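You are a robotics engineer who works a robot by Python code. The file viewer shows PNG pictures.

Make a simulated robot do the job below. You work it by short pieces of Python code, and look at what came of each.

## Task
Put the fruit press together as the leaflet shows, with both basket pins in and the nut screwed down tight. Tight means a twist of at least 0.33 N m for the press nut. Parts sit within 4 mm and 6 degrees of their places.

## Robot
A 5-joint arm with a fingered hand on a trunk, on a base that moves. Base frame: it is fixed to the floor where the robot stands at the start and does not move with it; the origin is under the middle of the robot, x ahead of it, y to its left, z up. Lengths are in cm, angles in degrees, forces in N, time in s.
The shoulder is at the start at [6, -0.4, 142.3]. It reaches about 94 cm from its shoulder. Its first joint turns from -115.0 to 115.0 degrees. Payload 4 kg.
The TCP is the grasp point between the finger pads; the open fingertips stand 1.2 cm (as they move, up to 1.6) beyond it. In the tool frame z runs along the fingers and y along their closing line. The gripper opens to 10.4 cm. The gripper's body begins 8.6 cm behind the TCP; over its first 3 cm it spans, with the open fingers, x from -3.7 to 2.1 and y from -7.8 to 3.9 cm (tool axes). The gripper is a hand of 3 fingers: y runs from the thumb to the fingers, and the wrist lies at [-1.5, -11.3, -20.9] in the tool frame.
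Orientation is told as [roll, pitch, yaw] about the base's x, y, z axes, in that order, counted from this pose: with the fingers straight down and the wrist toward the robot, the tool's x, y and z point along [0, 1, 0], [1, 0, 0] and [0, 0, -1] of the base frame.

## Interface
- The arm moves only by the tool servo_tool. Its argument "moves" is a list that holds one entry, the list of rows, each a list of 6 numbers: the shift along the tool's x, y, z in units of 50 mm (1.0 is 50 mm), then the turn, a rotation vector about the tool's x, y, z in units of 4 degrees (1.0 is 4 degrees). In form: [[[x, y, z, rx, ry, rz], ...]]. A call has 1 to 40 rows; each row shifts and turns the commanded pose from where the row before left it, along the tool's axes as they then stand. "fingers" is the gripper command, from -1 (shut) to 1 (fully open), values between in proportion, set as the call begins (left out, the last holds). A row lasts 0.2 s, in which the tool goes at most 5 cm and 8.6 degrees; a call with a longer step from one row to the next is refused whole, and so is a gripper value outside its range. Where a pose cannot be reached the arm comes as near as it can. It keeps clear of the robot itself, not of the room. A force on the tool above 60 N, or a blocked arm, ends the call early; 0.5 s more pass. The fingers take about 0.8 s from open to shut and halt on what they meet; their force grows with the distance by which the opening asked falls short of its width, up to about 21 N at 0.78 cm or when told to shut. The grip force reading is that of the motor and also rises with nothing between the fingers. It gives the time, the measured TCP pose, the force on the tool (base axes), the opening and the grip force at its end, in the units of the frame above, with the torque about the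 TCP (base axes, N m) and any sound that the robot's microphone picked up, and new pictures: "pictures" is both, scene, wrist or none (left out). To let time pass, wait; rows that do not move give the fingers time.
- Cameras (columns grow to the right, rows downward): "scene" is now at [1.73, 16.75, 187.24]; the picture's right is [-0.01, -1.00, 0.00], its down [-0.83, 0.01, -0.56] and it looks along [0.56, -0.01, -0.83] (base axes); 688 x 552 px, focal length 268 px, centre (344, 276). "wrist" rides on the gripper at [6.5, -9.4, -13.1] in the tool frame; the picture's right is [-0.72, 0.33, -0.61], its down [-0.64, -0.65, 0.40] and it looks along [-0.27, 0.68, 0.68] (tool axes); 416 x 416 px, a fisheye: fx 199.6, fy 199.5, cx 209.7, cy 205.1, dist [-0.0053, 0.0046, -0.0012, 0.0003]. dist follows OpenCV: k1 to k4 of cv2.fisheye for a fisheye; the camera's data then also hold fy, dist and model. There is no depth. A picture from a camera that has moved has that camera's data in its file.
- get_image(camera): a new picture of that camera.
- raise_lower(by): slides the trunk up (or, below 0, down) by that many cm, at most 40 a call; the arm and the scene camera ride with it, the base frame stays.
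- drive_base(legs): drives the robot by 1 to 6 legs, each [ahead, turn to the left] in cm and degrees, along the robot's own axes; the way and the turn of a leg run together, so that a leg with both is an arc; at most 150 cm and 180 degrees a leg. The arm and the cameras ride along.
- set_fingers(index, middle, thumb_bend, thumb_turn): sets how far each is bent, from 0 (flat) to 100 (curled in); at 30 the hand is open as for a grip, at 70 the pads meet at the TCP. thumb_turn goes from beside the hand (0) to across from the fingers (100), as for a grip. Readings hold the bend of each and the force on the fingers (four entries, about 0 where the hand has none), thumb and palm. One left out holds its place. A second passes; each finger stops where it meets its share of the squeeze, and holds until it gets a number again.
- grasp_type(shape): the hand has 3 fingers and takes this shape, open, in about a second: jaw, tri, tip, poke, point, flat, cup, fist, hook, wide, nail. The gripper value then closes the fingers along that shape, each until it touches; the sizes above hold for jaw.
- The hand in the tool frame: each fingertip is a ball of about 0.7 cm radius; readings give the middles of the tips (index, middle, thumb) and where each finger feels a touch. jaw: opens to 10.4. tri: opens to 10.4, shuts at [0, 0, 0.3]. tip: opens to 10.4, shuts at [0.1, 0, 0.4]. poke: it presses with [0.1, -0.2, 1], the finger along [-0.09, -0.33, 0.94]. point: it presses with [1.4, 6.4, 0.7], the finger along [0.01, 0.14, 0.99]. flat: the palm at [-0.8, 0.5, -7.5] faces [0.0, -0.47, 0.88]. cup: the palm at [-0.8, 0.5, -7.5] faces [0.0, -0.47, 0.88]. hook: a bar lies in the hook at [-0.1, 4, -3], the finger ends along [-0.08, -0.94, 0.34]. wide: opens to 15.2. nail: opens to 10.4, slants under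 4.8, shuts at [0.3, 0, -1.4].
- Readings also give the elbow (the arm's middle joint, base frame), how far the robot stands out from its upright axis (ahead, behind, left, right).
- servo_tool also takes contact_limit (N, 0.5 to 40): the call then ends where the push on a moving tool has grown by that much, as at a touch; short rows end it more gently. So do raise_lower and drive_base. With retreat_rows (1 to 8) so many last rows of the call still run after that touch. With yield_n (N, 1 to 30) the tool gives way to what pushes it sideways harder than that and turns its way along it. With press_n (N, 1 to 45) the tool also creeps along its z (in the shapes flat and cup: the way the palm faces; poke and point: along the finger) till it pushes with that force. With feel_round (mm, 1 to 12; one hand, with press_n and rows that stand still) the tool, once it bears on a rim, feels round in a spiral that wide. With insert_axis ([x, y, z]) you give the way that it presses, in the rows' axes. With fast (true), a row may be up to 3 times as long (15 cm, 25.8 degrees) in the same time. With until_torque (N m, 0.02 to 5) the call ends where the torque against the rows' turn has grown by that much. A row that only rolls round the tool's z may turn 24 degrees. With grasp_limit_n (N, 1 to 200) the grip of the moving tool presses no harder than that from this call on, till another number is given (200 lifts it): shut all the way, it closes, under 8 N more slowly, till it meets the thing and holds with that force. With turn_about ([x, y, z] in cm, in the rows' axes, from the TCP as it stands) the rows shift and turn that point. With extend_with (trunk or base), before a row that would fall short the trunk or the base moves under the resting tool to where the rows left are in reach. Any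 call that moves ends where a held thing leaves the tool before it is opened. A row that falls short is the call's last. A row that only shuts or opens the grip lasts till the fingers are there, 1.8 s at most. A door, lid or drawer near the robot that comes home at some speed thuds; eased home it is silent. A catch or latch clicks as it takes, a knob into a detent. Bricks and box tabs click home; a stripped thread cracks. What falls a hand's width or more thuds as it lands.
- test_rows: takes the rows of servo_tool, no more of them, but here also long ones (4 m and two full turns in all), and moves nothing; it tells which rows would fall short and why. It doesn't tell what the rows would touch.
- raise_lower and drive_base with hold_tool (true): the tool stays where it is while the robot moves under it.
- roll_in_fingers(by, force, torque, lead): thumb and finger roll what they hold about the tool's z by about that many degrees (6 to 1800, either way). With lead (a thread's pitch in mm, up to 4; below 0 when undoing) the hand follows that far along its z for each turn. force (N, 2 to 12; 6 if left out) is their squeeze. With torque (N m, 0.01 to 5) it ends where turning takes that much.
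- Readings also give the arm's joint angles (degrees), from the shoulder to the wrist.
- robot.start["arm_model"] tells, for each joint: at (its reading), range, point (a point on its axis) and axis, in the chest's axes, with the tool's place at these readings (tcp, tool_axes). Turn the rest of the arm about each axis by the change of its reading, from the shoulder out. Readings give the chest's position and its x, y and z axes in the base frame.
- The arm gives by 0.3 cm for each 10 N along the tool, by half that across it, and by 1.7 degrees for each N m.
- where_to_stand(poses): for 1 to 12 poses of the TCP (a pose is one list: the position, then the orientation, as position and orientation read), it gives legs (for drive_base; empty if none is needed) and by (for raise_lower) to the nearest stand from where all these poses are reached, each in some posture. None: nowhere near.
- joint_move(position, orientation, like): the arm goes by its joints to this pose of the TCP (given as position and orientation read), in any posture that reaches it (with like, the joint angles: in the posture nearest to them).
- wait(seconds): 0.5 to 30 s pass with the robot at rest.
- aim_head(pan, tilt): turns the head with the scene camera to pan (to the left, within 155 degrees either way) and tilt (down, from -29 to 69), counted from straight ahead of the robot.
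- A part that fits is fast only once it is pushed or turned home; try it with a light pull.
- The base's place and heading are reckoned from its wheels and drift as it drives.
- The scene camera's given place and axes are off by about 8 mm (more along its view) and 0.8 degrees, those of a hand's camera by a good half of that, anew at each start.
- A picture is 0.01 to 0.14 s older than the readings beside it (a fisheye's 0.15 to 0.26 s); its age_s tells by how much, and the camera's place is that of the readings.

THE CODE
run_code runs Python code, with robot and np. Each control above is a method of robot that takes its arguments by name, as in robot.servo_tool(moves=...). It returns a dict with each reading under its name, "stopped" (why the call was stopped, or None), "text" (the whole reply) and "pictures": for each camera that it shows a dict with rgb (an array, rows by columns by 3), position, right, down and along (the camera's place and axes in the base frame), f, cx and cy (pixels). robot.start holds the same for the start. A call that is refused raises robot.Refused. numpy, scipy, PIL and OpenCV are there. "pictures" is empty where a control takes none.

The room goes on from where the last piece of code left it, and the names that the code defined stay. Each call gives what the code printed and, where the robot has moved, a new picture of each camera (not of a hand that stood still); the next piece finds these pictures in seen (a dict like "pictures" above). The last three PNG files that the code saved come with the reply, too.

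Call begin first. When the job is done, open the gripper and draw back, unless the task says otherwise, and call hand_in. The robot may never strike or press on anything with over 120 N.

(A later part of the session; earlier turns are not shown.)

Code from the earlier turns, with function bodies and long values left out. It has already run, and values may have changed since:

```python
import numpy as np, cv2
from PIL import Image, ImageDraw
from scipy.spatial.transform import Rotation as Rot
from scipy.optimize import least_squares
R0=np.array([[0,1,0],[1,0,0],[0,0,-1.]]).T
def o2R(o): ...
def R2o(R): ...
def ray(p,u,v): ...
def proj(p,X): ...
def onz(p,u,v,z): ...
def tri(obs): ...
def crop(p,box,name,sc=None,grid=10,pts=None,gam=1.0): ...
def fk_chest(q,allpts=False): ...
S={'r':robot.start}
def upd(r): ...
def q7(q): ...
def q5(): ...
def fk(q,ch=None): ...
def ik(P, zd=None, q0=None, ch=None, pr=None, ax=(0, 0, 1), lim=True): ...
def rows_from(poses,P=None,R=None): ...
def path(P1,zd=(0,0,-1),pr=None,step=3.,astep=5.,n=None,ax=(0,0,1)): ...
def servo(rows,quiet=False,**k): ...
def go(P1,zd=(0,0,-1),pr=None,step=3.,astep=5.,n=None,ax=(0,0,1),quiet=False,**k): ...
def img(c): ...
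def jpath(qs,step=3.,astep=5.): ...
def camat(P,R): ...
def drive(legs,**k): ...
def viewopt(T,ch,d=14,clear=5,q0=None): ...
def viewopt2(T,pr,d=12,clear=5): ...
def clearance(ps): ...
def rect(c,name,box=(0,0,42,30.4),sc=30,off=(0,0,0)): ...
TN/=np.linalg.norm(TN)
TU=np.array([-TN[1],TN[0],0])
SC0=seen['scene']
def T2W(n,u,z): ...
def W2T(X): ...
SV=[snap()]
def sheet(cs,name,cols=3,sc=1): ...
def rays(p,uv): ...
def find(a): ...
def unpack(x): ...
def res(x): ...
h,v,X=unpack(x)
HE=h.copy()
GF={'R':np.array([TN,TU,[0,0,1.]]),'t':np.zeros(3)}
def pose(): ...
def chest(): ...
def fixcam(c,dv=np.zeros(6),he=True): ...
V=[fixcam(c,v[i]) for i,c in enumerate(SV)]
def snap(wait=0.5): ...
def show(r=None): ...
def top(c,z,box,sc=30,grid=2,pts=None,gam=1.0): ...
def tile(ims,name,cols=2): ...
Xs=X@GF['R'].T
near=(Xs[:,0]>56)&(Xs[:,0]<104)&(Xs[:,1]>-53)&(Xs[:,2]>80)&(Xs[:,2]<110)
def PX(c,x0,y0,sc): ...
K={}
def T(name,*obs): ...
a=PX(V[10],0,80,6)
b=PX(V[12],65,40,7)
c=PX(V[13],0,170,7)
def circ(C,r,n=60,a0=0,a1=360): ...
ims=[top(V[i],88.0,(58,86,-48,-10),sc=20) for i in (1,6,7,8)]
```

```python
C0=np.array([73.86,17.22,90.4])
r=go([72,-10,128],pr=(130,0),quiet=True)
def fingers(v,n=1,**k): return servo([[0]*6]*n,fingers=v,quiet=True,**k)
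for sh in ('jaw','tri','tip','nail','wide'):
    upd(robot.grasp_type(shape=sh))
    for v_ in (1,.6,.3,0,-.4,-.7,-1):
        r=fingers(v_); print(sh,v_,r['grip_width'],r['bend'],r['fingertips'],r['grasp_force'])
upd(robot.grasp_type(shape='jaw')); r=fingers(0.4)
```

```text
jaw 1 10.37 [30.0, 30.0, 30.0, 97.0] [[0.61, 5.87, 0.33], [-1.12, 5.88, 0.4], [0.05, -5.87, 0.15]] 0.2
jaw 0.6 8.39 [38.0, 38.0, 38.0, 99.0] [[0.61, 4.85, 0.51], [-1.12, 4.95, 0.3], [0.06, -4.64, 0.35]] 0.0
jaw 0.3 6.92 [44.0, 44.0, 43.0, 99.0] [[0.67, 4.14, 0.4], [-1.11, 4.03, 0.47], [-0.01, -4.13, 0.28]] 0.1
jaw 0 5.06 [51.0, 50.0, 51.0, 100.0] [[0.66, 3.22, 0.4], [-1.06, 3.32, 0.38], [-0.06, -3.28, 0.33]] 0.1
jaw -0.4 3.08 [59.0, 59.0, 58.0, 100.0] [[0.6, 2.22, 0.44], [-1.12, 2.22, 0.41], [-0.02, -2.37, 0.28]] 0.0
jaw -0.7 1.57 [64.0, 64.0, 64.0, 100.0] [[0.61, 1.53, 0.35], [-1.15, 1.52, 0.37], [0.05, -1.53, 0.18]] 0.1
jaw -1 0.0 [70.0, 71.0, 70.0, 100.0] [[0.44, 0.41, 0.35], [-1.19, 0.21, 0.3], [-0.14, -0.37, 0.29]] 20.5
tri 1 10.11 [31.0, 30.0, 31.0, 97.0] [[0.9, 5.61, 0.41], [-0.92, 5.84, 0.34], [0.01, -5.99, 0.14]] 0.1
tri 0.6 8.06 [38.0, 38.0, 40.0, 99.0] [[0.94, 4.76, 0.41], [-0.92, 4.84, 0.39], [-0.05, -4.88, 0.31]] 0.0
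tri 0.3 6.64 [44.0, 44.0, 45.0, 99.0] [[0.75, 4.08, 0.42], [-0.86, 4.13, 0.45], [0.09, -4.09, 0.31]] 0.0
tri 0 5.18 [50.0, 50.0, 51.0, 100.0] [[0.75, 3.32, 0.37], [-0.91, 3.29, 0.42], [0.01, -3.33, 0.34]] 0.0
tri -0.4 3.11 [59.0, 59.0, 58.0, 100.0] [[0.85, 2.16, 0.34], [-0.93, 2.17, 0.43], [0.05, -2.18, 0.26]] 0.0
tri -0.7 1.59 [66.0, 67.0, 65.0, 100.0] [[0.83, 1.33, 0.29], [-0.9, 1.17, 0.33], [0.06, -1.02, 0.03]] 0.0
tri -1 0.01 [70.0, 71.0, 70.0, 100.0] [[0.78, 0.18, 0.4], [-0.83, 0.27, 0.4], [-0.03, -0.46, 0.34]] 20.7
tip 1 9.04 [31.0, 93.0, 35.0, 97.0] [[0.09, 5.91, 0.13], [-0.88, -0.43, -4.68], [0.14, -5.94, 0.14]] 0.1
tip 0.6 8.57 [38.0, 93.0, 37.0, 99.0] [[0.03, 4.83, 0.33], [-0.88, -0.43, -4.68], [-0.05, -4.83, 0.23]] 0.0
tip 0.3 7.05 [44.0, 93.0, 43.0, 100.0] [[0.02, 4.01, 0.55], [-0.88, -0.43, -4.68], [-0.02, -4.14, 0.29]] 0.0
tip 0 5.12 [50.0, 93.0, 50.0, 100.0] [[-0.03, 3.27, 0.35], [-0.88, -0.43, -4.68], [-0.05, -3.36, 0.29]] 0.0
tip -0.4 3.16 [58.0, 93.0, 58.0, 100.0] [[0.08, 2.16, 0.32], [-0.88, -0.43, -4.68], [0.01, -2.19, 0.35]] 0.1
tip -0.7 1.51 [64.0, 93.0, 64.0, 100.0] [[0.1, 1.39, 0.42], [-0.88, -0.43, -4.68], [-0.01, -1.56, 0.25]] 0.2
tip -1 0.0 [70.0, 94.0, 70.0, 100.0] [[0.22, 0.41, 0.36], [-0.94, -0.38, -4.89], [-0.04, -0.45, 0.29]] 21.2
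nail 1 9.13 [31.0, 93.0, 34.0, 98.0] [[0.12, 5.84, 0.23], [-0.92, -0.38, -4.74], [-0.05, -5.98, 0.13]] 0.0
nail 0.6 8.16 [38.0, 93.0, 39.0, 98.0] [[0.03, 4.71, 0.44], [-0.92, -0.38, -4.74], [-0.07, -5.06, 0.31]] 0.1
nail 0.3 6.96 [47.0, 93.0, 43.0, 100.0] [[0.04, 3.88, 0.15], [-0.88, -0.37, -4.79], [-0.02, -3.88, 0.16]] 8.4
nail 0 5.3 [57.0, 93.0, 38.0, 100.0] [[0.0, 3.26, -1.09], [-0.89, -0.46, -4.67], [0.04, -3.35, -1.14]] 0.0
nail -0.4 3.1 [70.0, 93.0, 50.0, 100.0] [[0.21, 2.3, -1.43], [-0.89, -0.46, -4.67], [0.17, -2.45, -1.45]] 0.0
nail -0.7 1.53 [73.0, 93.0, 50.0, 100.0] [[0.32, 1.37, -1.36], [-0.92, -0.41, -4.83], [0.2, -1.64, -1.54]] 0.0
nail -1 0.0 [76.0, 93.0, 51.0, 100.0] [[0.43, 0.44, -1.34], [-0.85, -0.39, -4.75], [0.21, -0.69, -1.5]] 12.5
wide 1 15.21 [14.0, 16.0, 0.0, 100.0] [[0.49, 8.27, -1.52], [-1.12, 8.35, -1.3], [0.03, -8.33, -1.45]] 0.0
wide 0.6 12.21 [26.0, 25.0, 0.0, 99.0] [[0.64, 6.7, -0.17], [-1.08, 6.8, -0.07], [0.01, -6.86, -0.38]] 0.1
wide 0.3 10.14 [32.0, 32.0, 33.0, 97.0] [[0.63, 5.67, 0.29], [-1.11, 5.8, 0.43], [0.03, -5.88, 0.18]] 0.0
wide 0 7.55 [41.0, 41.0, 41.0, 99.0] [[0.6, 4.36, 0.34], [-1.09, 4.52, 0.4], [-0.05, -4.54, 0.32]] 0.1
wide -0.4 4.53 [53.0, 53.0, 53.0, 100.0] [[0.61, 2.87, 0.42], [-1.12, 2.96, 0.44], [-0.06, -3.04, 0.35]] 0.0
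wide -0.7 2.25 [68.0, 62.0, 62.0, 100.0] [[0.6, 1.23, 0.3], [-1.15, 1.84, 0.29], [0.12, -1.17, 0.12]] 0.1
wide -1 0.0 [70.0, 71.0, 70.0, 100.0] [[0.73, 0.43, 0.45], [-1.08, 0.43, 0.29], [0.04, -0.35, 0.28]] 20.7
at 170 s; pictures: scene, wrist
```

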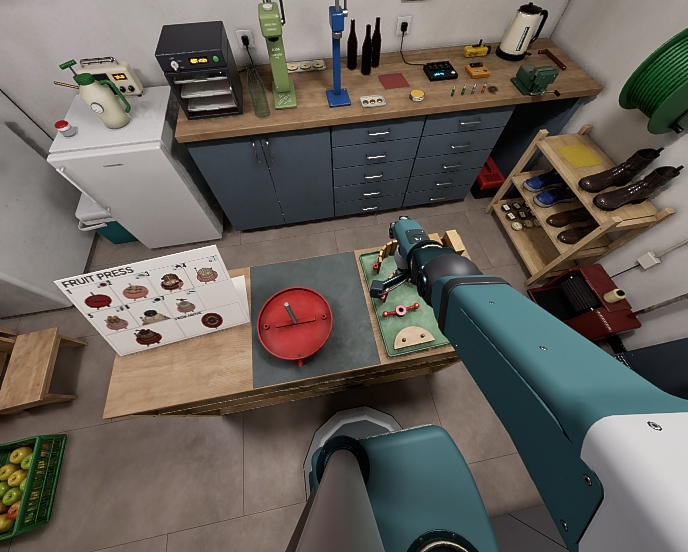

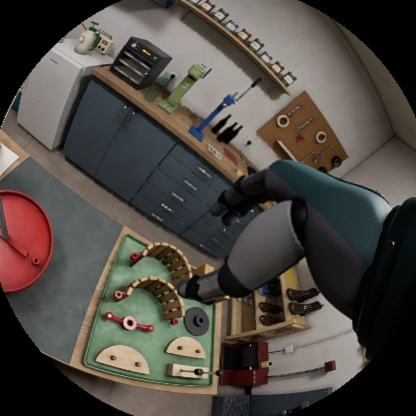

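```python
upd(robot.grasp_type(shape='tri')); r=fingers(0.4)
def scene():
    c=fixcam(robot.get_image(camera='scene')['pictures']['scene'],he=False); c['P'],c['R']=pose(); return c
r=go([80,-8,158],pr=(85,0),quiet=True); show()
upd(robot.aim_head(pan=72,tilt=30))
HS=[]
for ro in (0,-60,-120,60,120):
    r=go([80,-8,158],pr=(85,ro),quiet=True,astep=8); robot.wait(seconds=0.5); HS.append(scene())
def toolview(c,ax,sc=22):
    # rectify onto the tool plane whose normal is axis ax
    a,b=np.meshgrid(np.arange(-16,12,1/sc),np.arange(-24,4,1/sc))
    Xl=np.zeros(a.shape+(3,)); Xl[...,2]=b; Xl[...,1-ax]=a
    uv=proj(c,c['P']+Xl@c['R'].T).astype(np.float32); im=Image.fromarray((255*(cv2.remap(c['rgb'],uv[...,0],uv[...,1],cv2.INTER_CUBIC)/255.)**.7).astype(np.uint8)); d=ImageDraw.Draw(im)
    for i in range(-16,12,2):
        d.text(((i+16)*sc-4,0),str(i),fill=(255,255,0))
        for j in range(-24,4,2):
            d.text((0,(j+24)*sc-4),str(j),fill=(255,255,0)); d.ellipse([(i+16)*sc-1,(j+24)*sc-1,(i+16)*sc+1,(j+24)*sc+1],fill=(255,255,0))
    return im
ims=[]
for c in HS:
    d=c['R'].T@(c['position']-(c['P']-8*c['R'][:,2])); print(d); ims.append(toolview(c,int(abs(d[1])>abs(d[0]))))
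tile(ims,'a.png',3)
```

```text
t 175.4 P [ 80.17  -7.75 158.03] o [  0.1 -57.9  -5.4] F [-0.3 -0.2 -0.5] M [0.04 0.05 0.02] w 7.6 gf 0.0 ff [0.0, 0.0, 0.1, 0.0, 0.0, 0.1] q [-85.1  -2.4 109.5 -21.9   0.1] stop None
[  9.77   1.11 -34.09]
[-16.78  -0.62 -31.66]
[-29.05 -20.81 -16.19]
[ 26.9  -15.31 -22.02]
[ 18.01 -36.75  -5.66]
at 191 s; pictures: scene, wrist, a.png
```

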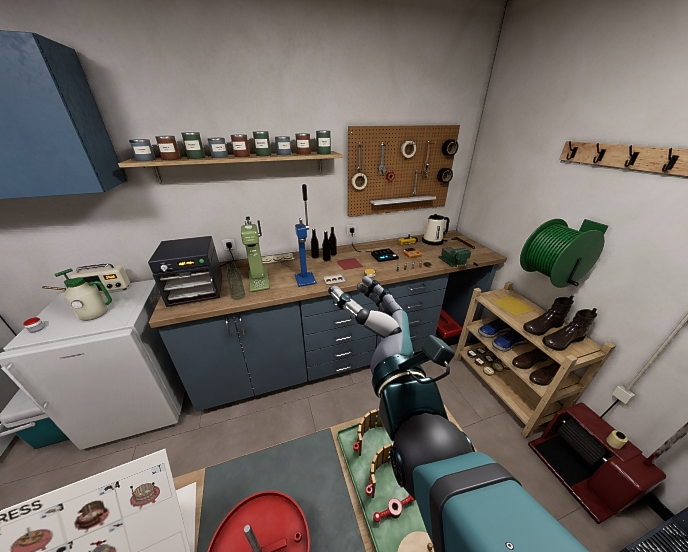

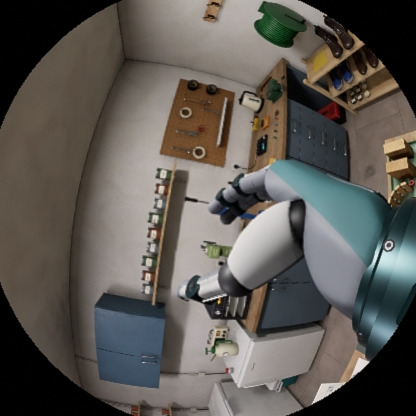

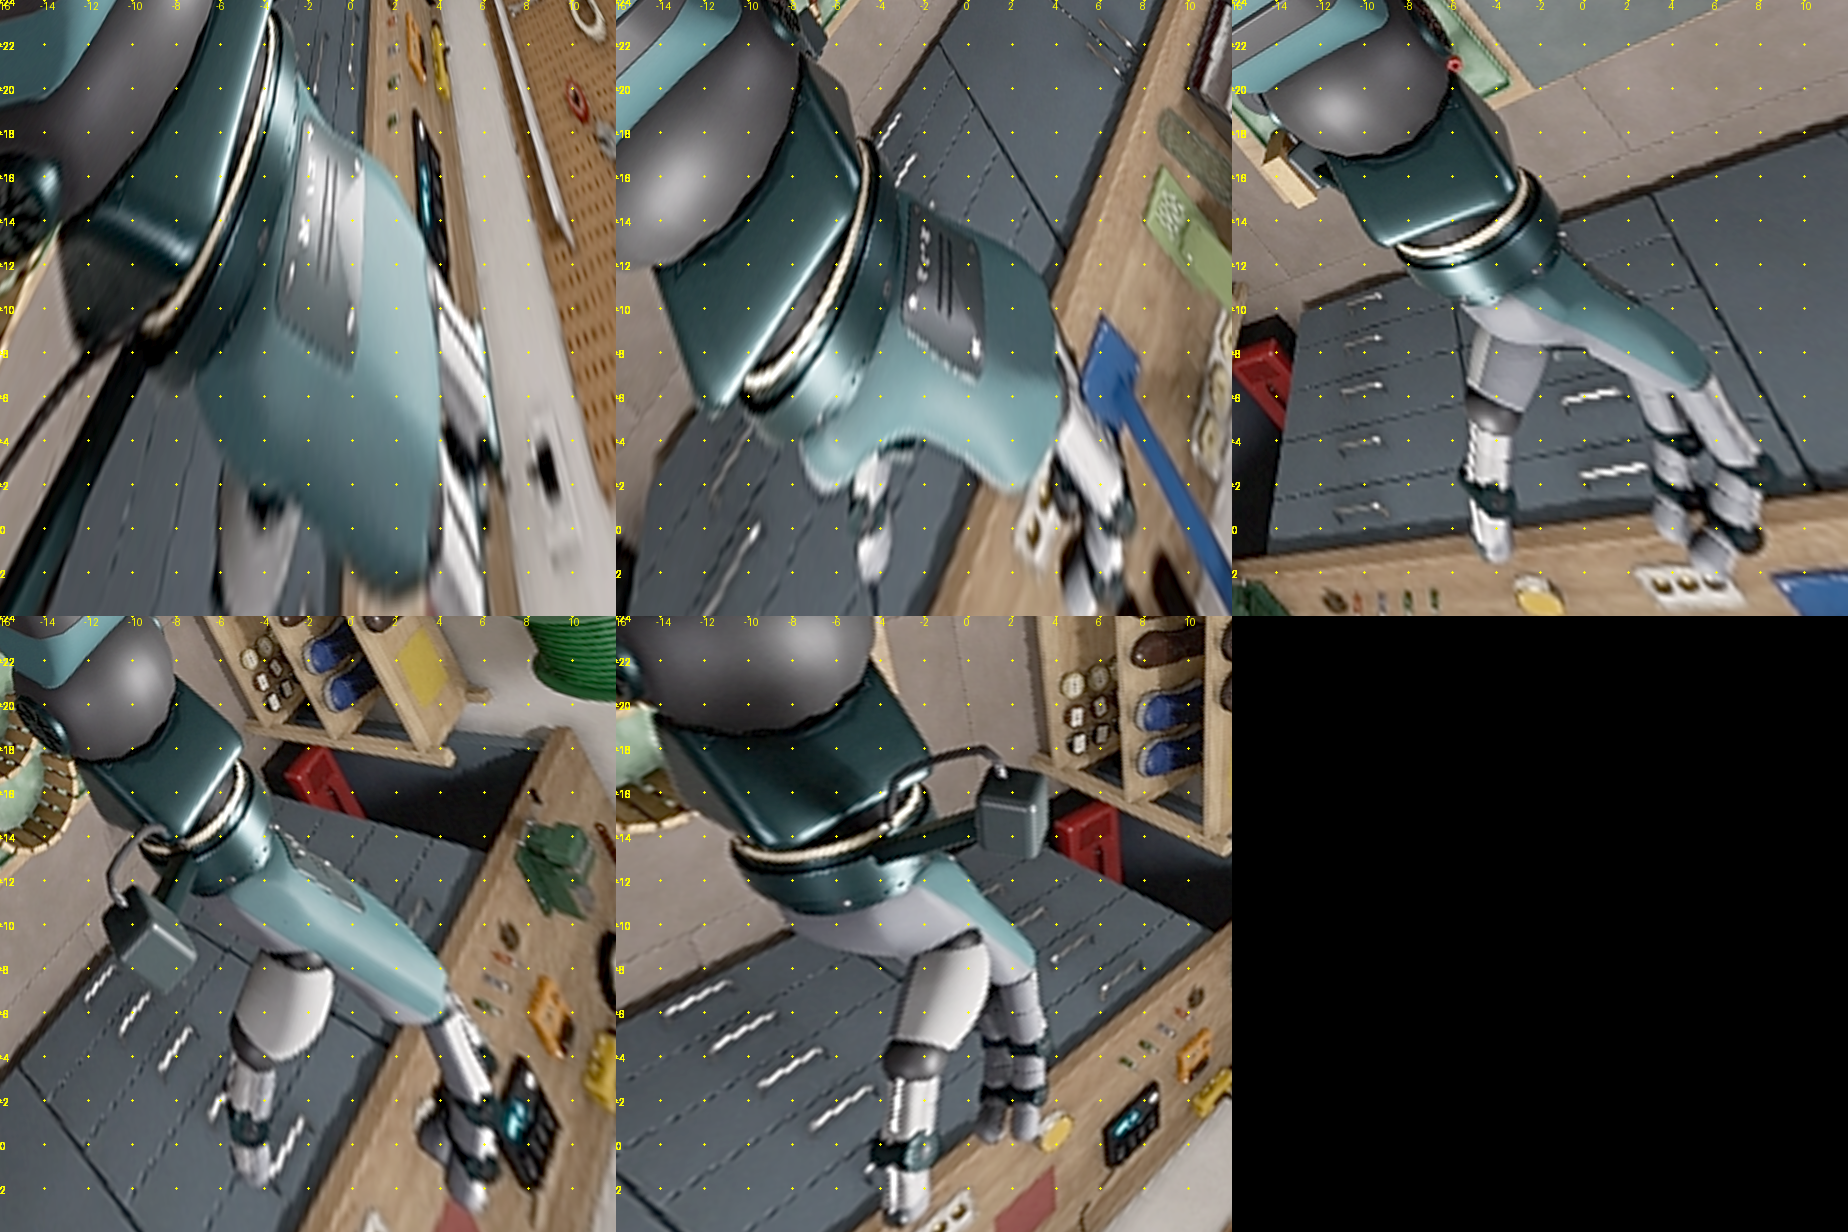

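```python
r=go([72,-10,125],pr=(130,0),quiet=True,astep=8); upd(robot.aim_head(pan=80,tilt=62))
def caps(a,b,r0,r1=None,n=6):
    r1=r0 if r1 is None else r1
    return [np.r_[np.array(a)+(np.array(b)-np.array(a))*t,r0+(r1-r0)*t] for t in np.linspace(0,1,n)]
def handmodel(w):
    h=w/2+.7; L=[]
    L+=caps((0,-h,.3),(0,-h-.5,-1.8),.7,1.0,4)+caps((0,-h-.5,-1.8),(0,-2.2-.35*h,-5),1.0,1.4,4)+caps((0,-2.2-.35*h,-5),(0,-2.3,-8.3),1.5,1.8,4)
    for x in (-.88,.88):
        L+=caps((x,h,.38),(x,h+.9,-1.3),.7,.9,3)+caps((x,h+.9,-1.3),(x,3+.45*h,-3.6),.9,.95,3)+caps((x,3+.45*h,-3.6),(x,2.8,-7),.95,1,4)
    for x in (-1.4,1): L+=caps((x,2.6,-7.3),(x-.4,-3.5,-11.2),1.3,1.6,6)
    ax=np.array([0,.6,.8]); W=np.array([-1.5,-11.3,-20.9]); e1=np.array([1,0,0.]); e2=np.cross(ax,e1)
    for t in np.radians(np.arange(0,360,30)):
        e=np.cos(t)*e1+np.sin(t)*e2
        L+=caps(W+ax*10+e*2.5,W+ax*8+e*2.5,.9,.9,2)+caps(W+ax*6.5+e*3.2,W+ax*3+e*3.2,1.2,1.2,3)
    L+=[np.r_[W,5.]]
    L+=caps((1.5,-6,-14),(7,-10,-14.2),1,1,6)+[np.array([7,-10,-14.2,2.4])]
    return np.array(L)
def clr_cyl(P,R,w,c,r,ztop,HM=None):
    H=handmodel(w) if HM is None else HM; X=P+H[:,:3]@R.T
    dh=np.maximum(np.hypot(X[:,0]-c[0],X[:,1]-c[1])-r,0); dz=np.maximum(X[:,2]-ztop,0)
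    d=np.hypot(dh,dz)-H[:,3]; i=d.argmin(); return round(d[i],2),H[i,:3].round(1).tolist()
def Rgr(yaw,tilt=0,pitch=0):
    # closing line (thumb->fingers) heading yaw; wrist leaning to tool +x by tilt
    return Rot.from_euler('z',yaw,degrees=True).as_matrix()@R0@Rot.from_euler('y',-tilt,degrees=True).as_matrix()@Rot.from_euler('x',pitch,degrees=True).as_matrix()
print(Rgr(0,20)[:,2])
for g in (2.3,3):
  for s_ in (1,2):
    for tl in (12,16,20):
        print('G1',g,s_,tl,clr_cyl(C0+[g+3.8,s_,1.35],Rgr(0,tl),7.2,C0,.7,106.55))
for g in (2.3,2.7):
  for s_ in (0,1.5):
    for tl in (6,12,16):
        print('G2',g,s_,tl,clr_cyl(C0+[-g-3.8,s_,1.35],Rgr(0,tl),7.0,C0,.7,106.55))
def standfor(P,R,flip=False,dz=0):
    # how far to drive ahead so that the full pose is reachable
    c,C=chest()
    def f(x):
        p,r=fk(x[:5],(c+C[:,0]*x[5]+[0,0,dz],C)); return np.r_[p-P,Rot.from_matrix(r.T@R).as_rotvec()*30]
    best=None
    for q0 in ([[-70,60,70,85,160,0],[-70,60,70,85,-160,0]] if flip else [[-70,50,100,-5,0,0]]):
        o=least_squares(f,q0)
        if best is None or o.cost<best.cost-1e-6 or (o.cost<best.cost+1e-6 and abs(o.x[4])<abs(best.x[4])): best=o
    return best.x,round(np.sqrt(2*best.cost),2)
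print(chest()[0])
A0=np.array([60.04-.7,-20.06,86.3]); B0=np.array([67.87-.7,-37.72,86.3])
for tl in (8,16):
    print('A G1',standfor(A0+[3.8,1.5,1.35],Rgr(2,tl)),'B G1',standfor(B0+[3.8,1.5,1.35],Rgr(2.3,tl)),'back',standfor(C0+[6.5,1.5,1.35],Rgr(0,tl)))
    print('A G2',standfor(A0+[3.8,0,1.35],Rgr(182,tl),True,-10),'B G2',standfor(B0+[3.8,0,1.35],Rgr(182.3,tl),True,-10),'front',standfor(C0+[-6.3,0,1.35],Rgr(0,tl)))
```

```text
[ 0.   -0.34 -0.94]
G1 2.3 1 12 (np.float64(-0.9), [-3.7, -6.3, -12.1])
G1 2.3 1 16 (np.float64(-0.75), [-3.7, -6.3, -12.1])
G1 2.3 1 20 (np.float64(0.12), [-3.7, -6.3, -12.1])
G1 2.3 2 12 (np.float64(-0.64), [-3.7, -6.3, -12.1])
G1 2.3 2 16 (np.float64(0.24), [-3.7, -6.3, -12.1])
G1 2.3 2 20 (np.float64(1.12), [-3.7, -6.3, -12.1])
G1 3 1 12 (np.float64(-0.9), [-3.7, -6.3, -12.1])
G1 3 1 16 (np.float64(-0.63), [-3.7, -6.3, -12.1])
G1 3 1 20 (np.float64(0.18), [-3.7, -6.3, -12.1])
G1 3 2 12 (np.float64(-0.53), [-3.7, -6.3, -12.1])
G1 3 2 16 (np.float64(0.29), [-3.7, -6.3, -12.1])
G1 3 2 20 (np.float64(1.16), [-3.7, -6.3, -12.1])
G2 2.3 0 6 (np.float64(-0.36), [-0.9, 5.0, -2.4])
G2 2.3 0 12 (np.float64(-0.47), [-0.9, 5.0, -2.4])
G2 2.3 0 16 (np.float64(-0.51), [-0.9, 5.0, -2.4])
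G2 2.3 1.5 6 (np.float64(-0.34), [-0.9, 5.1, -1.3])
G2 2.3 1.5 12 (np.float64(-0.25), [-0.9, 5.1, -1.3])
G2 2.3 1.5 16 (np.float64(-0.18), [-0.9, 5.1, -1.3])
G2 2.7 0 6 (np.float64(-0.02), [-0.9, 5.1, -1.3])
G2 2.7 0 12 (np.float64(-0.08), [-0.9, 5.1, -1.3])
G2 2.7 0 16 (np.float64(-0.12), [-0.9, 5.1, -1.3])
G2 2.7 1.5 6 (np.float64(-0.01), [-0.9, 5.1, -1.3])
G2 2.7 1.5 12 (np.float64(0.07), [-0.9, 5.1, -1.3])
G2 2.7 1.5 16 (np.float64(0.13), [-0.9, 5.1, -1.3])
[ 19.26   2.26 132.46]
A G1 (array([-81.96,  63.56, 120.97, -42.27, -13.15,   8.94]), np.float64(0.0)) B G1 (array([-82.26,  65.4 , 106.72, -29.86, -13.15,  25.7 ]), np.float64(0.0)) back (array([-79.96,  65.  ,  90.58, -13.31, -13.14, -33.04]), np.float64(0.0))
A G2 (array([-81.96,  62.51,  80.85,  74.37, 166.85,   9.09]), np.float64(0.0)) B G2 (array([-82.26,  75.21,  52.86,  89.66, 166.85,  25.85]), np.float64(0.0)) front (array([-79.96,  57.26, 117.68, -32.68, -13.14, -29.18]), np.float64(0.0))
A G1 (array([-72.33,  64.35, 118.57, -42.77, -25.48,   0.3 ]), np.float64(0.0)) B G1 (array([-72.63,  66.66, 103.47, -29.99, -25.48,  15.66]), np.float64(0.0)) back (array([-70.33,  67.69,  84.46, -12.01, -25.47, -44.88]), np.float64(0.0))
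A G2 (array([-72.33,  66.06,  73.65,  80.14, 154.52,   2.12]), np.float64(0.0)) B G2 (array([-72.63,  82.84,  37.7 ,  99.31, 154.52,  17.48]), np.float64(0.0)) front (array([-70.33,  58.55, 114.16, -32.57, -25.47, -38.72]), np.float64(0.0))
at 197 s; pictures: scene, wrist
```

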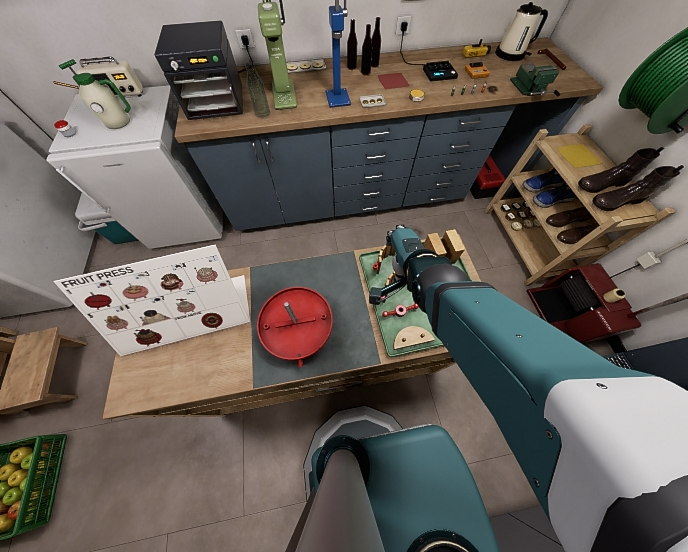

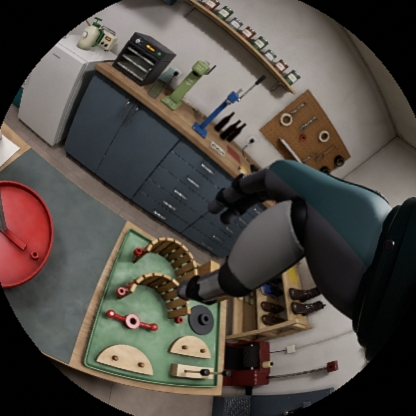

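```python
def prs(v,flip=False):
    v=np.array(v,float)/np.linalg.norm(v)
    def f(x): return fk_chest([0,45,0,90,0,x[0]-135,x[1]])[1]@v-[0,0,-1]
    x=least_squares(f,[143,0]).x
    if flip: x=np.array([360-x[0],x[1]+180 if x[1]<0 else x[1]-180])
    return x
def vt(t): return np.array([np.sin(np.radians(t)),0,np.cos(np.radians(t))])
PR15=prs(vt(15)); print(PR15,prs(vt(15),True))
upd(robot.grasp_type(shape='tip')); r=fingers(-0.35)
pegA=np.array([61.96,-16.78,87.9])
q,e=ik(pegA+[0,0,1.2],pr=PR15); P,R=fk(q); print(q,R2o(R))
print('clear at press',clr_cyl(C0+[2.8,3.2,2.8],Rgr(0,15),3,C0,.7,106.55),clr_cyl(C0+[-2.8,3.2,2.8],Rgr(0,15),3,C0,.7,106.55))
r=go(pegA+[0,0,16],pr=PR15,quiet=True)
r=go(pegA+[0,0,4.5],pr=PR15,step=2)
c1=snap()
def tips(): 
    P,R=pose(); return P+np.array(S['r']['fingertips'])@R.T
print(tips())
def plate_pts(O,yaw,pegs=True):
    L=list(circ([0,0,1.6],7.0,40,-84.2,84.2))+[[.7,b_,1.6] for b_ in np.linspace(-6.96,6.96,20)]
    if pegs: L+=list(circ([2.8,3.2,1.6],.55,12))+list(circ([2.8,-3.2,1.6],.55,12))+[[2.8,3.2,3.0],[2.8,-3.2,3.0]]
    return np.array(O)+np.array(L)@Rot.from_euler('z',yaw,degrees=True).as_matrix().T
crop(c1,(100,130,320,350),'a.png',pts=proj(c1,np.vstack([tips(),plate_pts(A0,2.05)])),gam=.8)
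```

```text
[140.48 -24.01] [219.52 155.99]
[-73.54  61.55 122.75 -43.82 -24.01] [-15.01   0.01   2.09]
clear at press (np.float64(1.78), [0.0, -2.2, 0.3]) (np.float64(0.93), [-0.9, 2.2, 0.4])
t 203.7 P [ 61.88 -16.91  92.09] o [-15.    0.3   1.9] F [0.  0.4 0.4] M [0.01 0.02 0.  ] w 3.16 gf 0.0 ff [0.0, 0.1, 0.0, 0.0, 0.1, 0.0] q [-73.3  55.7 126.2 -41.3 -24.1] stop None
[[ 64.3  -16.92  91.73]
 [ 61.46 -16.56  96.95]
 [ 59.36 -17.08  91.89]]
at 204 s; pictures: scene, wrist, a.png
```

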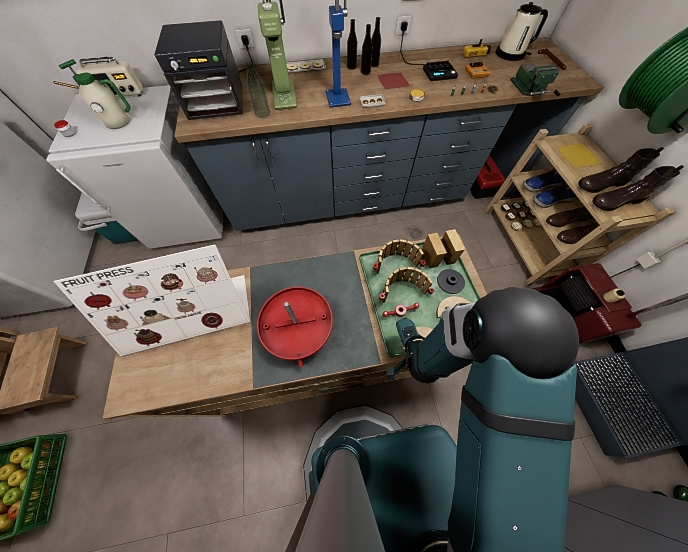

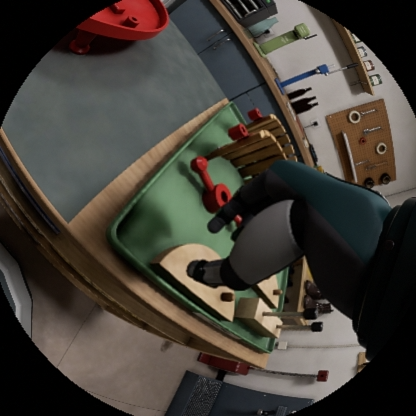

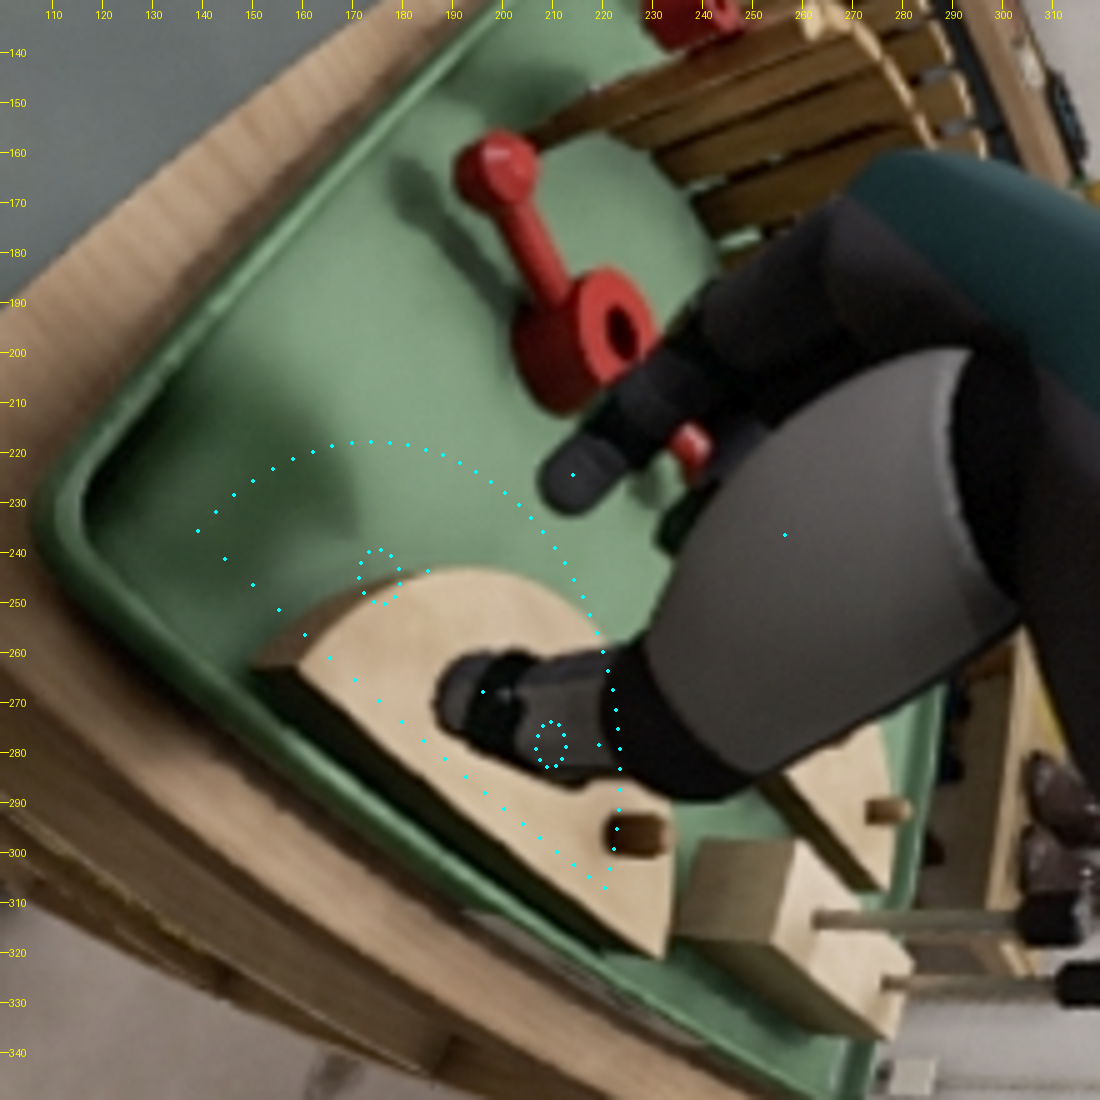

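```python
print(c1['position'],A0,S['r']['robot x, y, heading'])
crop(c1,(60,0,340,360),'a.png',pts=proj(c1,np.array(list(K.values()))),gam=.8,sc=3)
crop(V[6],(10,80,270,340),'b.png',sc=3,pts=proj(V[6],plate_pts(A0,2.05)))
print(S['r']['text']); print({k:v_ for k,v_ in seen['wrist'].items() if k!='rgb'})
```

```text
[ 52.22  -7.51 102.96] [ 59.34 -20.06  86.3 ] [17.79, 7.52, -73.6]
time: 204.2
position: [64.12, 1.71, 92.12]
orientation: [-15.0, 0.2, 18.7]
contact_force: [0.5, 0.3, -0.6]
mean force: [0.15, -0.23, -0.46]
moment: [0.03, -0.02, 0.0]
grip_width: 3.16
grasp_force: 0.0
shape: tip
bend: [56.0, 93.0, 58.0, 100.0]
finger forces: [0.1, 0.1, 0.0, 0.0, 0.0, 0.0]
fingertips: [[0.0, 2.42, 0.4], [-0.91, -0.42, -4.76], [-0.03, -2.52, 0.26]]
joint angles: [-73.3, 55.7, 0.0, 126.2, 0.0, -41.3, -24.2]
elbow: [49.43, 1.87, 148.54]
trunk travel left (down, up): [-83.6, 15.4]
robot x, y, heading: [17.79, 7.52, -73.6]
stands out: [28.6, 28.6, 47.4, 32.6]
chest position: [17.78, 7.73, 132.46]
chest axes: [[0.282, -0.9594, 0.0], [0.9594, 0.282, -0.0002], [0.0002, 0.0001, 1.0]]
head pan, tilt: [79.9, 62.0]
{'position': array([ 52.12,   7.78, 103.14]), 'right': array([ 0.48, -0.4 ,  0.78]), 'down': array([-0.39, -0.9 , -0.22]), 'along': array([ 0.79, -0.2 , -0.59]), 'f': 199.6, 'cx': 209.7, 'cy': 205.1, 'fy': 199.5, 'dist': array([-0.01,  0.  , -0.  ,  0.  ]), 'model': 'fisheye', 'age_s': 0.232}
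at 204 s; pictures: a.png, b.png
```

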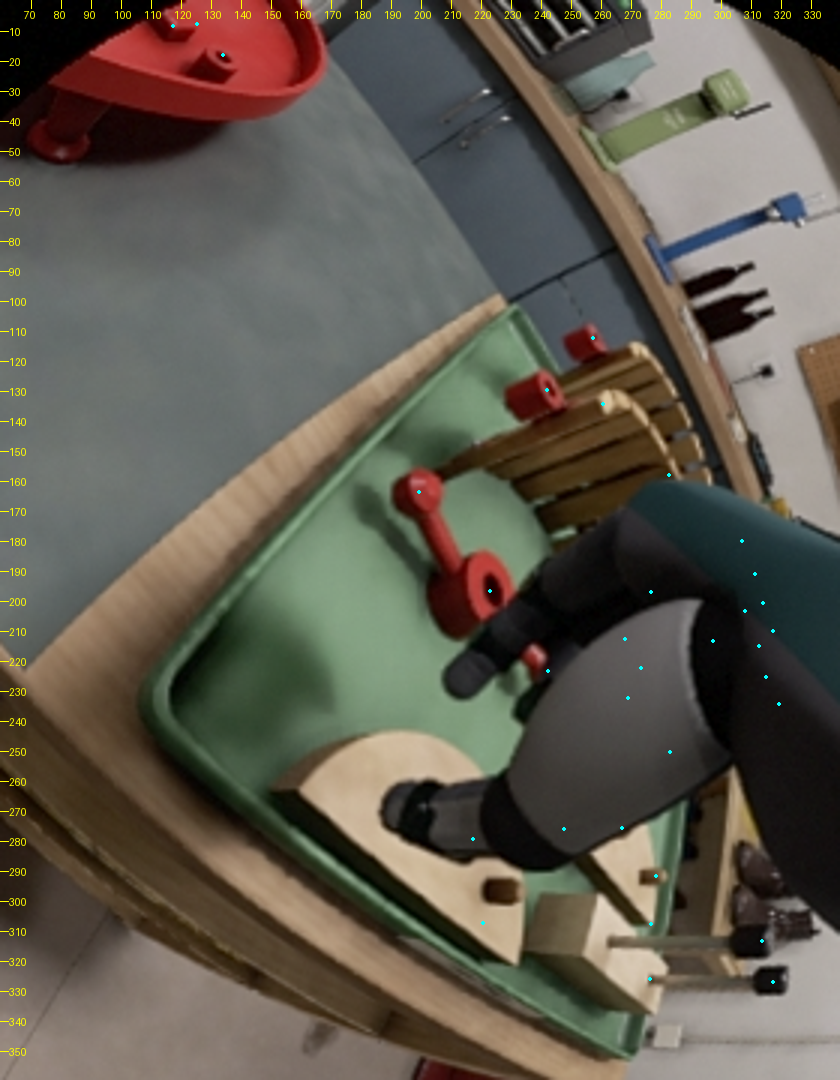

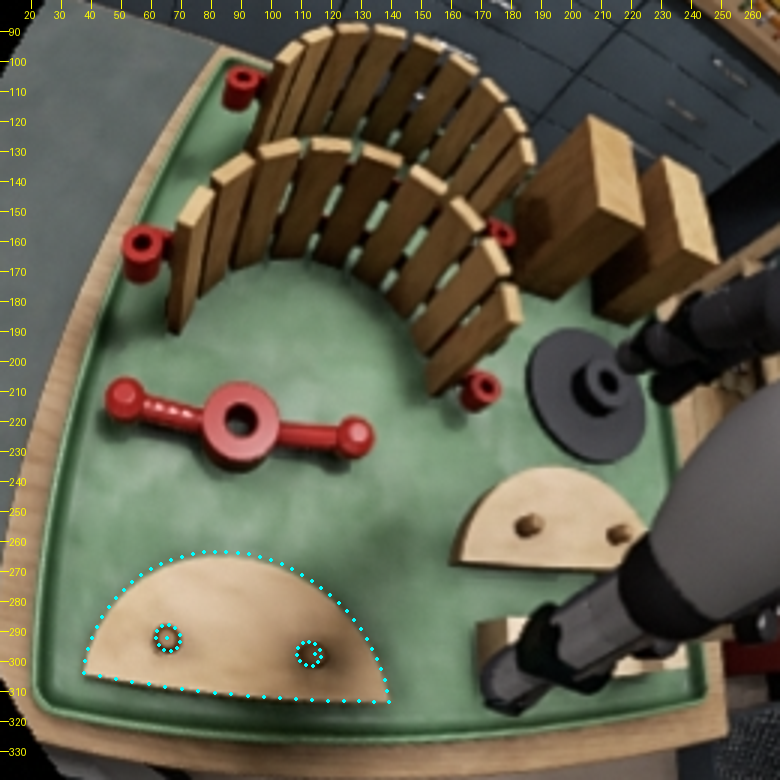

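```python
a=PX(c1,100,130,5)
for nm,(X_,Y_),z in [('Ltop',(299,665),87.9),('Rtop',(664,958),87.9),('Lbot',(252,665),86.3),('pegR top',(665,834),89.3),('pegR base',(612,835),87.9)]:
    print(nm,onz(*a(X_,Y_),z))
sc_=fixcam(seen['scene'],he=False)
crop(sc_,(360,280,480,390),'a.png',sc=9,pts=proj(sc_,plate_pts(A0,2.05)))
s0=fixcam(SC0,he=False); crop(s0,(370,290,490,380),'b.png',sc=8,pts=proj(s0,plate_pts(A0,2.05)))
tile([top(V[i],87.9,(56,76,-34,-8),sc=20,pts=plate_pts(A0,2.05)) for i in (9,10,15,16,17)]+[top(c1,87.9,(56,76,-34,-8),sc=20,pts=plate_pts(A0,2.05))],'c.png',3)
```

```text
Ltop [ 59.35 -16.23  87.9 ]
Rtop [ 59.8  -30.61  87.9 ]
Lbot [ 59.37 -16.25  86.3 ]
pegR top [ 61.82 -26.71  89.3 ]
pegR base [ 61.61 -26.5   87.9 ]
at 204 s; pictures: a.png, b.png, c.png
```

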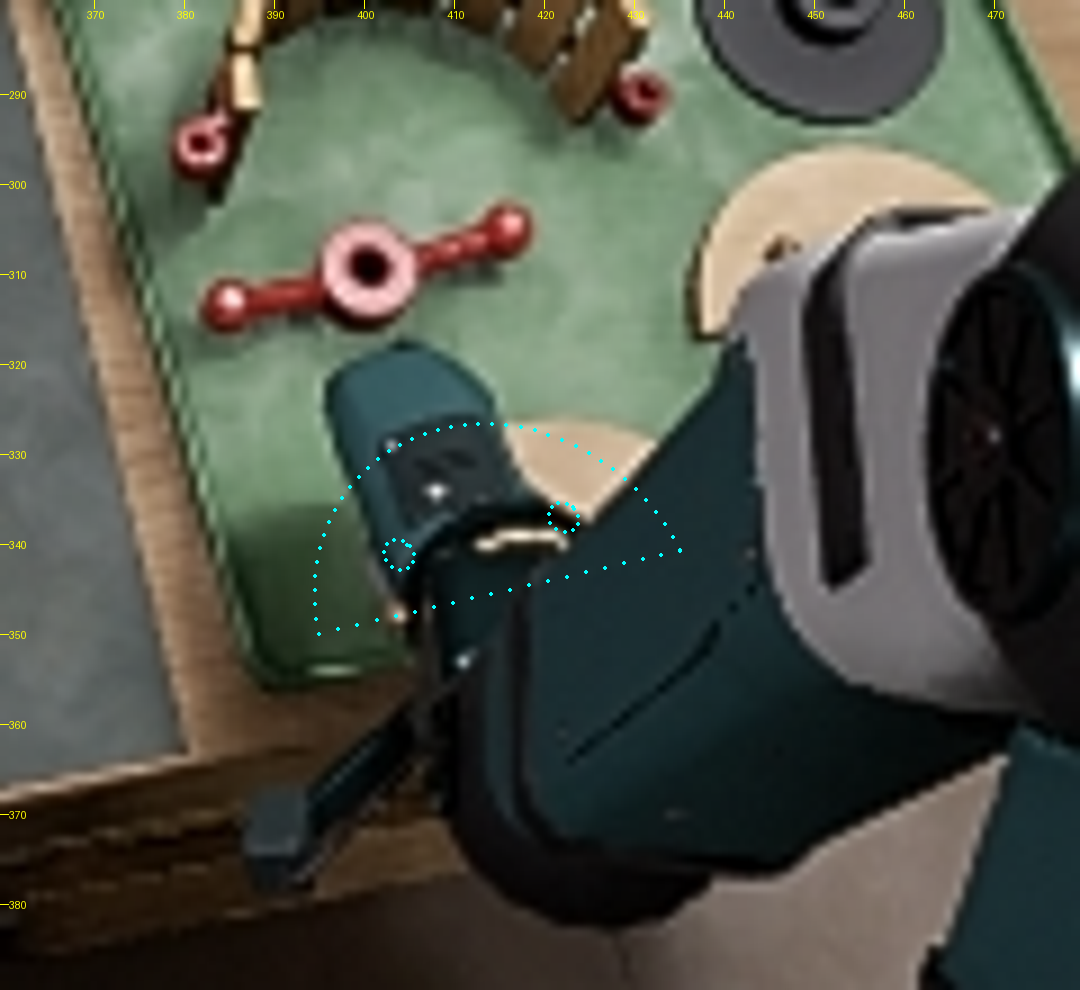

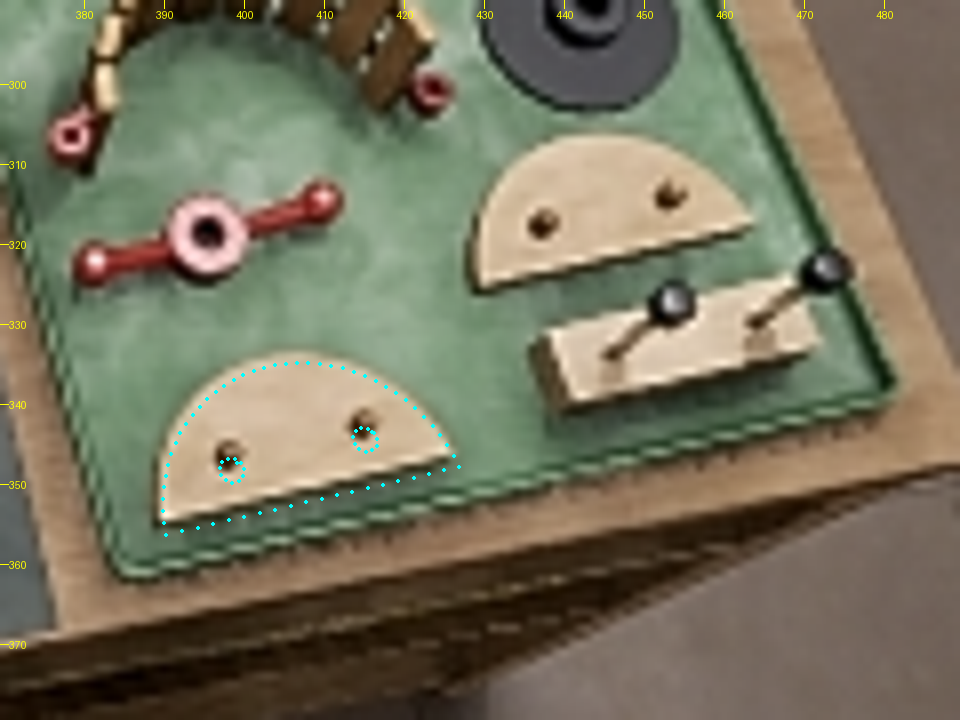

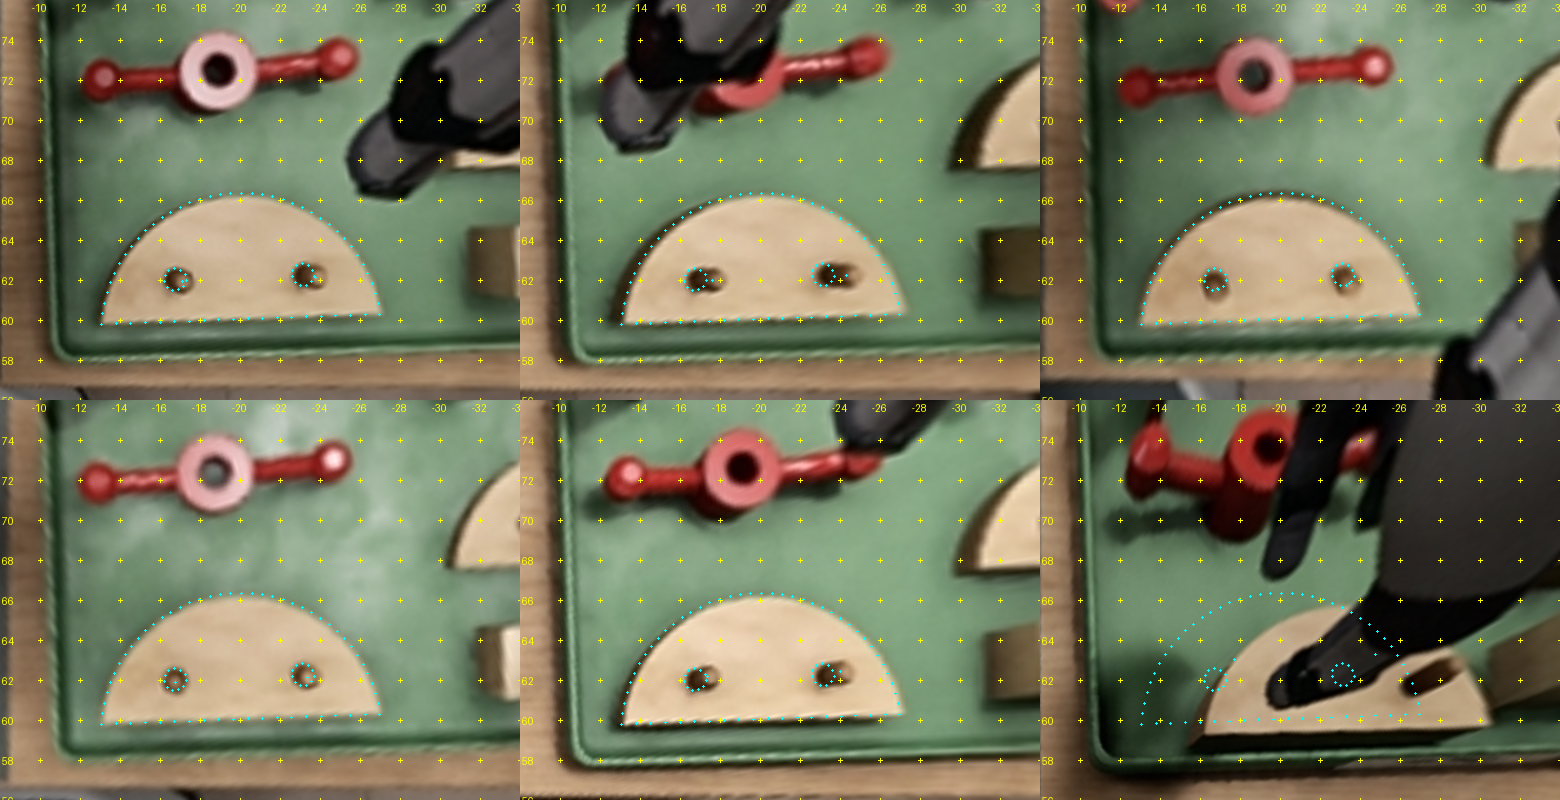

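```python
from scipy.ndimage import map_coordinates, gaussian_filter
def Rz(a): return Rot.from_euler('z',a,degrees=True).as_matrix()
def handmask(c,w=None):
    w=c.get('w',4) if w is None else w
    m=np.zeros((416,416),np.uint8); cv2.circle(m,(210,205),216,255,-1); m[:3]=0; m[-3:]=0; m[:,:3]=0; m[:,-3:]=0
    H=handmodel(w); H=H[H[:,0]<3]; X=c['P']+H[:,:3]@c['R'].T; uv=proj(c,X); d=np.linalg.norm(X-c['position'],axis=1)
    for (u_,v_),r_,dd in zip(uv,H[:,3],d):
        if dd>r_+1: cv2.circle(m,(int(u_),int(v_)),int(200*np.arcsin(r_/dd)+4),0,-1)
    return m
def seg(a,b,n): 
    a=np.array(a,float); b=np.array(b,float); t=(np.arange(n)+.5)/n; d=(b-a)/np.linalg.norm(b-a)
    return np.hstack([a+(b-a)*t[:,None],np.tile(d,(n,1))])
def arc(C,r,n,a0=0,a1=360):
    t=np.radians(a0+(a1-a0)*(np.arange(n)+.5)/n)
    return np.hstack([np.array(C,float)+r*np.stack([np.cos(t),np.sin(t),0*t],-1),np.stack([-np.sin(t),np.cos(t),0*t],-1)])
def edgefit(cams,model,x0,chan=None,sign=0,rngs=(5,3,2,1.5),prior=None,verbose=True,thr=4):
    # model(x,cam)-> rows of point, tangent (counter-clockwise seen from above, so 'outside' is to the right)
    x=np.array(x0,float); ims=[]
    for c in cams:
        f=c['rgb'].astype(float); g=chan(f)[...,None] if chan else f
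        ims.append((gaussian_filter(g,(.5,.5,0)),handmask(c)))
    for rg in rngs:
        obs=[]
        for c,(g,m) in zip(cams,ims):
            M=model(x,c); uv=proj(c,M[:,:3]); t=proj(c,M[:,:3]+M[:,3:6]*.05)-uv; t/=np.linalg.norm(t,axis=1)[:,None]; n=np.stack([-t[:,1],t[:,0]],-1)
            s_=np.arange(-rg-1,rg+1.01,.25); Q=uv[:,None]+n[:,None]*s_[None,:,None]
            I=np.mean([np.stack([map_coordinates(g[...,k],[Q[...,1]+o*t[:,None,1],Q[...,0]+o*t[:,None,0]],order=3 if o==0 else 1,mode='nearest') for k in range(g.shape[2])],-1) for o in (-1,0,1)],0)
            D=(I[:,4:]-I[:,:-4]); D=sign*D[...,0] if sign else np.linalg.norm(D,axis=-1); s2=s_[2:-2]
            k=D.argmax(1); ii=np.arange(len(k)); ok=(k>0)&(k<D.shape[1]-1)&(D[ii,k]>thr)
            ok&=map_coordinates(m,[uv[:,1],uv[:,0]],order=0)>0
            k=np.clip(k,1,D.shape[1]-2); den=D[ii,k-1]-2*D[ii,k]+D[ii,k+1]; off=s2[k]+.25*np.clip(.5*(D[ii,k-1]-D[ii,k+1])/np.where(den==0,1,den),-1,1)
            if M.shape[1]>6: ok&=M[:,6]>0
            obs.append((ok,uv+n*off[:,None],n))
        def f(x):
            e=[((proj(c,model(x,c)[:,:3])-p)*n).sum(1)[ok] for c,(ok,p,n) in zip(cams,obs)]
            if prior is not None: e.append((x-np.array(x0))/np.array(prior)*.3)
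            return np.concatenate(e)
        o=least_squares(f,x,loss='soft_l1' if rg>2 else 'cauchy',f_scale=.4); x=o.x
    if verbose: print('fit',x,'n',[int(ob[0].sum()) for ob in obs],'med px',np.median(np.abs(o.fun)).round(2))
    return x
def xf(M,O,Rm):
    o=M.copy(); o[:,:3]=np.array(O)+M[:,:3]@Rm.T; o[:,3:6]=M[:,3:6]@Rm.T; return o
def plateM(Rr=7.0,a0=.7):
    th=np.degrees(np.arccos(a0/Rr)); hb=np.sqrt(Rr**2-a0**2)
    return np.vstack([arc([0,0,0],Rr,50,-th+2,th-2),seg([a0,hb-.3,0],[a0,-hb+.3,0],30)])
lum=lambda f:f[...,0]*.7+f[...,2]*.3
x=edgefit([V[6],V[7],V[8],V[9],V[15],V[17]],lambda x,c:xf(plateM(x[4],x[5]),[x[0],x[1],x[2]],Rz(x[3])),[59.34,-20.06,87.9,2,7,.7],chan=lum,sign=-1)
x=edgefit([V[1],V[2],V[6],V[7],V[8],V[5]],lambda x,c:xf(plateM(x[4],x[5]),[x[0],x[1],x[2]],Rz(x[3])),[67.2,-37.7,87.9,2,7,.7],chan=lum,sign=-1)
_snap=snap
def snap(wait=0.5):
    c=_snap(wait); c['w']=S['r']['grip_width']; return c
for c in V: c['w']=10.4; c['P']=GF['R']@c['P']; c['R']=GF['R']@c['R']
r=go([63,-24,98],pr=PR15,quiet=True); c2=snap()
r=go([64,-29,101],pr=(150,0),quiet=True); c3=snap()
tile([top(c_,87.9,(56,76,-36,-10),sc=25,pts=plate_pts(A0+[-.5,-3.4,0],2.05)) for c_ in (c2,c3)],'a.png')
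```

```text
fit [ 59.11 -20.07  88.05   1.95   7.01   0.92] n [80, 73, 80, 80, 80, 80] med px 0.14
fit [ 66.88 -37.71  88.11   1.99   7.     0.93] n [80, 80, 68, 76, 80, 71] med px 0.17
at 209 s; pictures: scene, wrist, a.png
```

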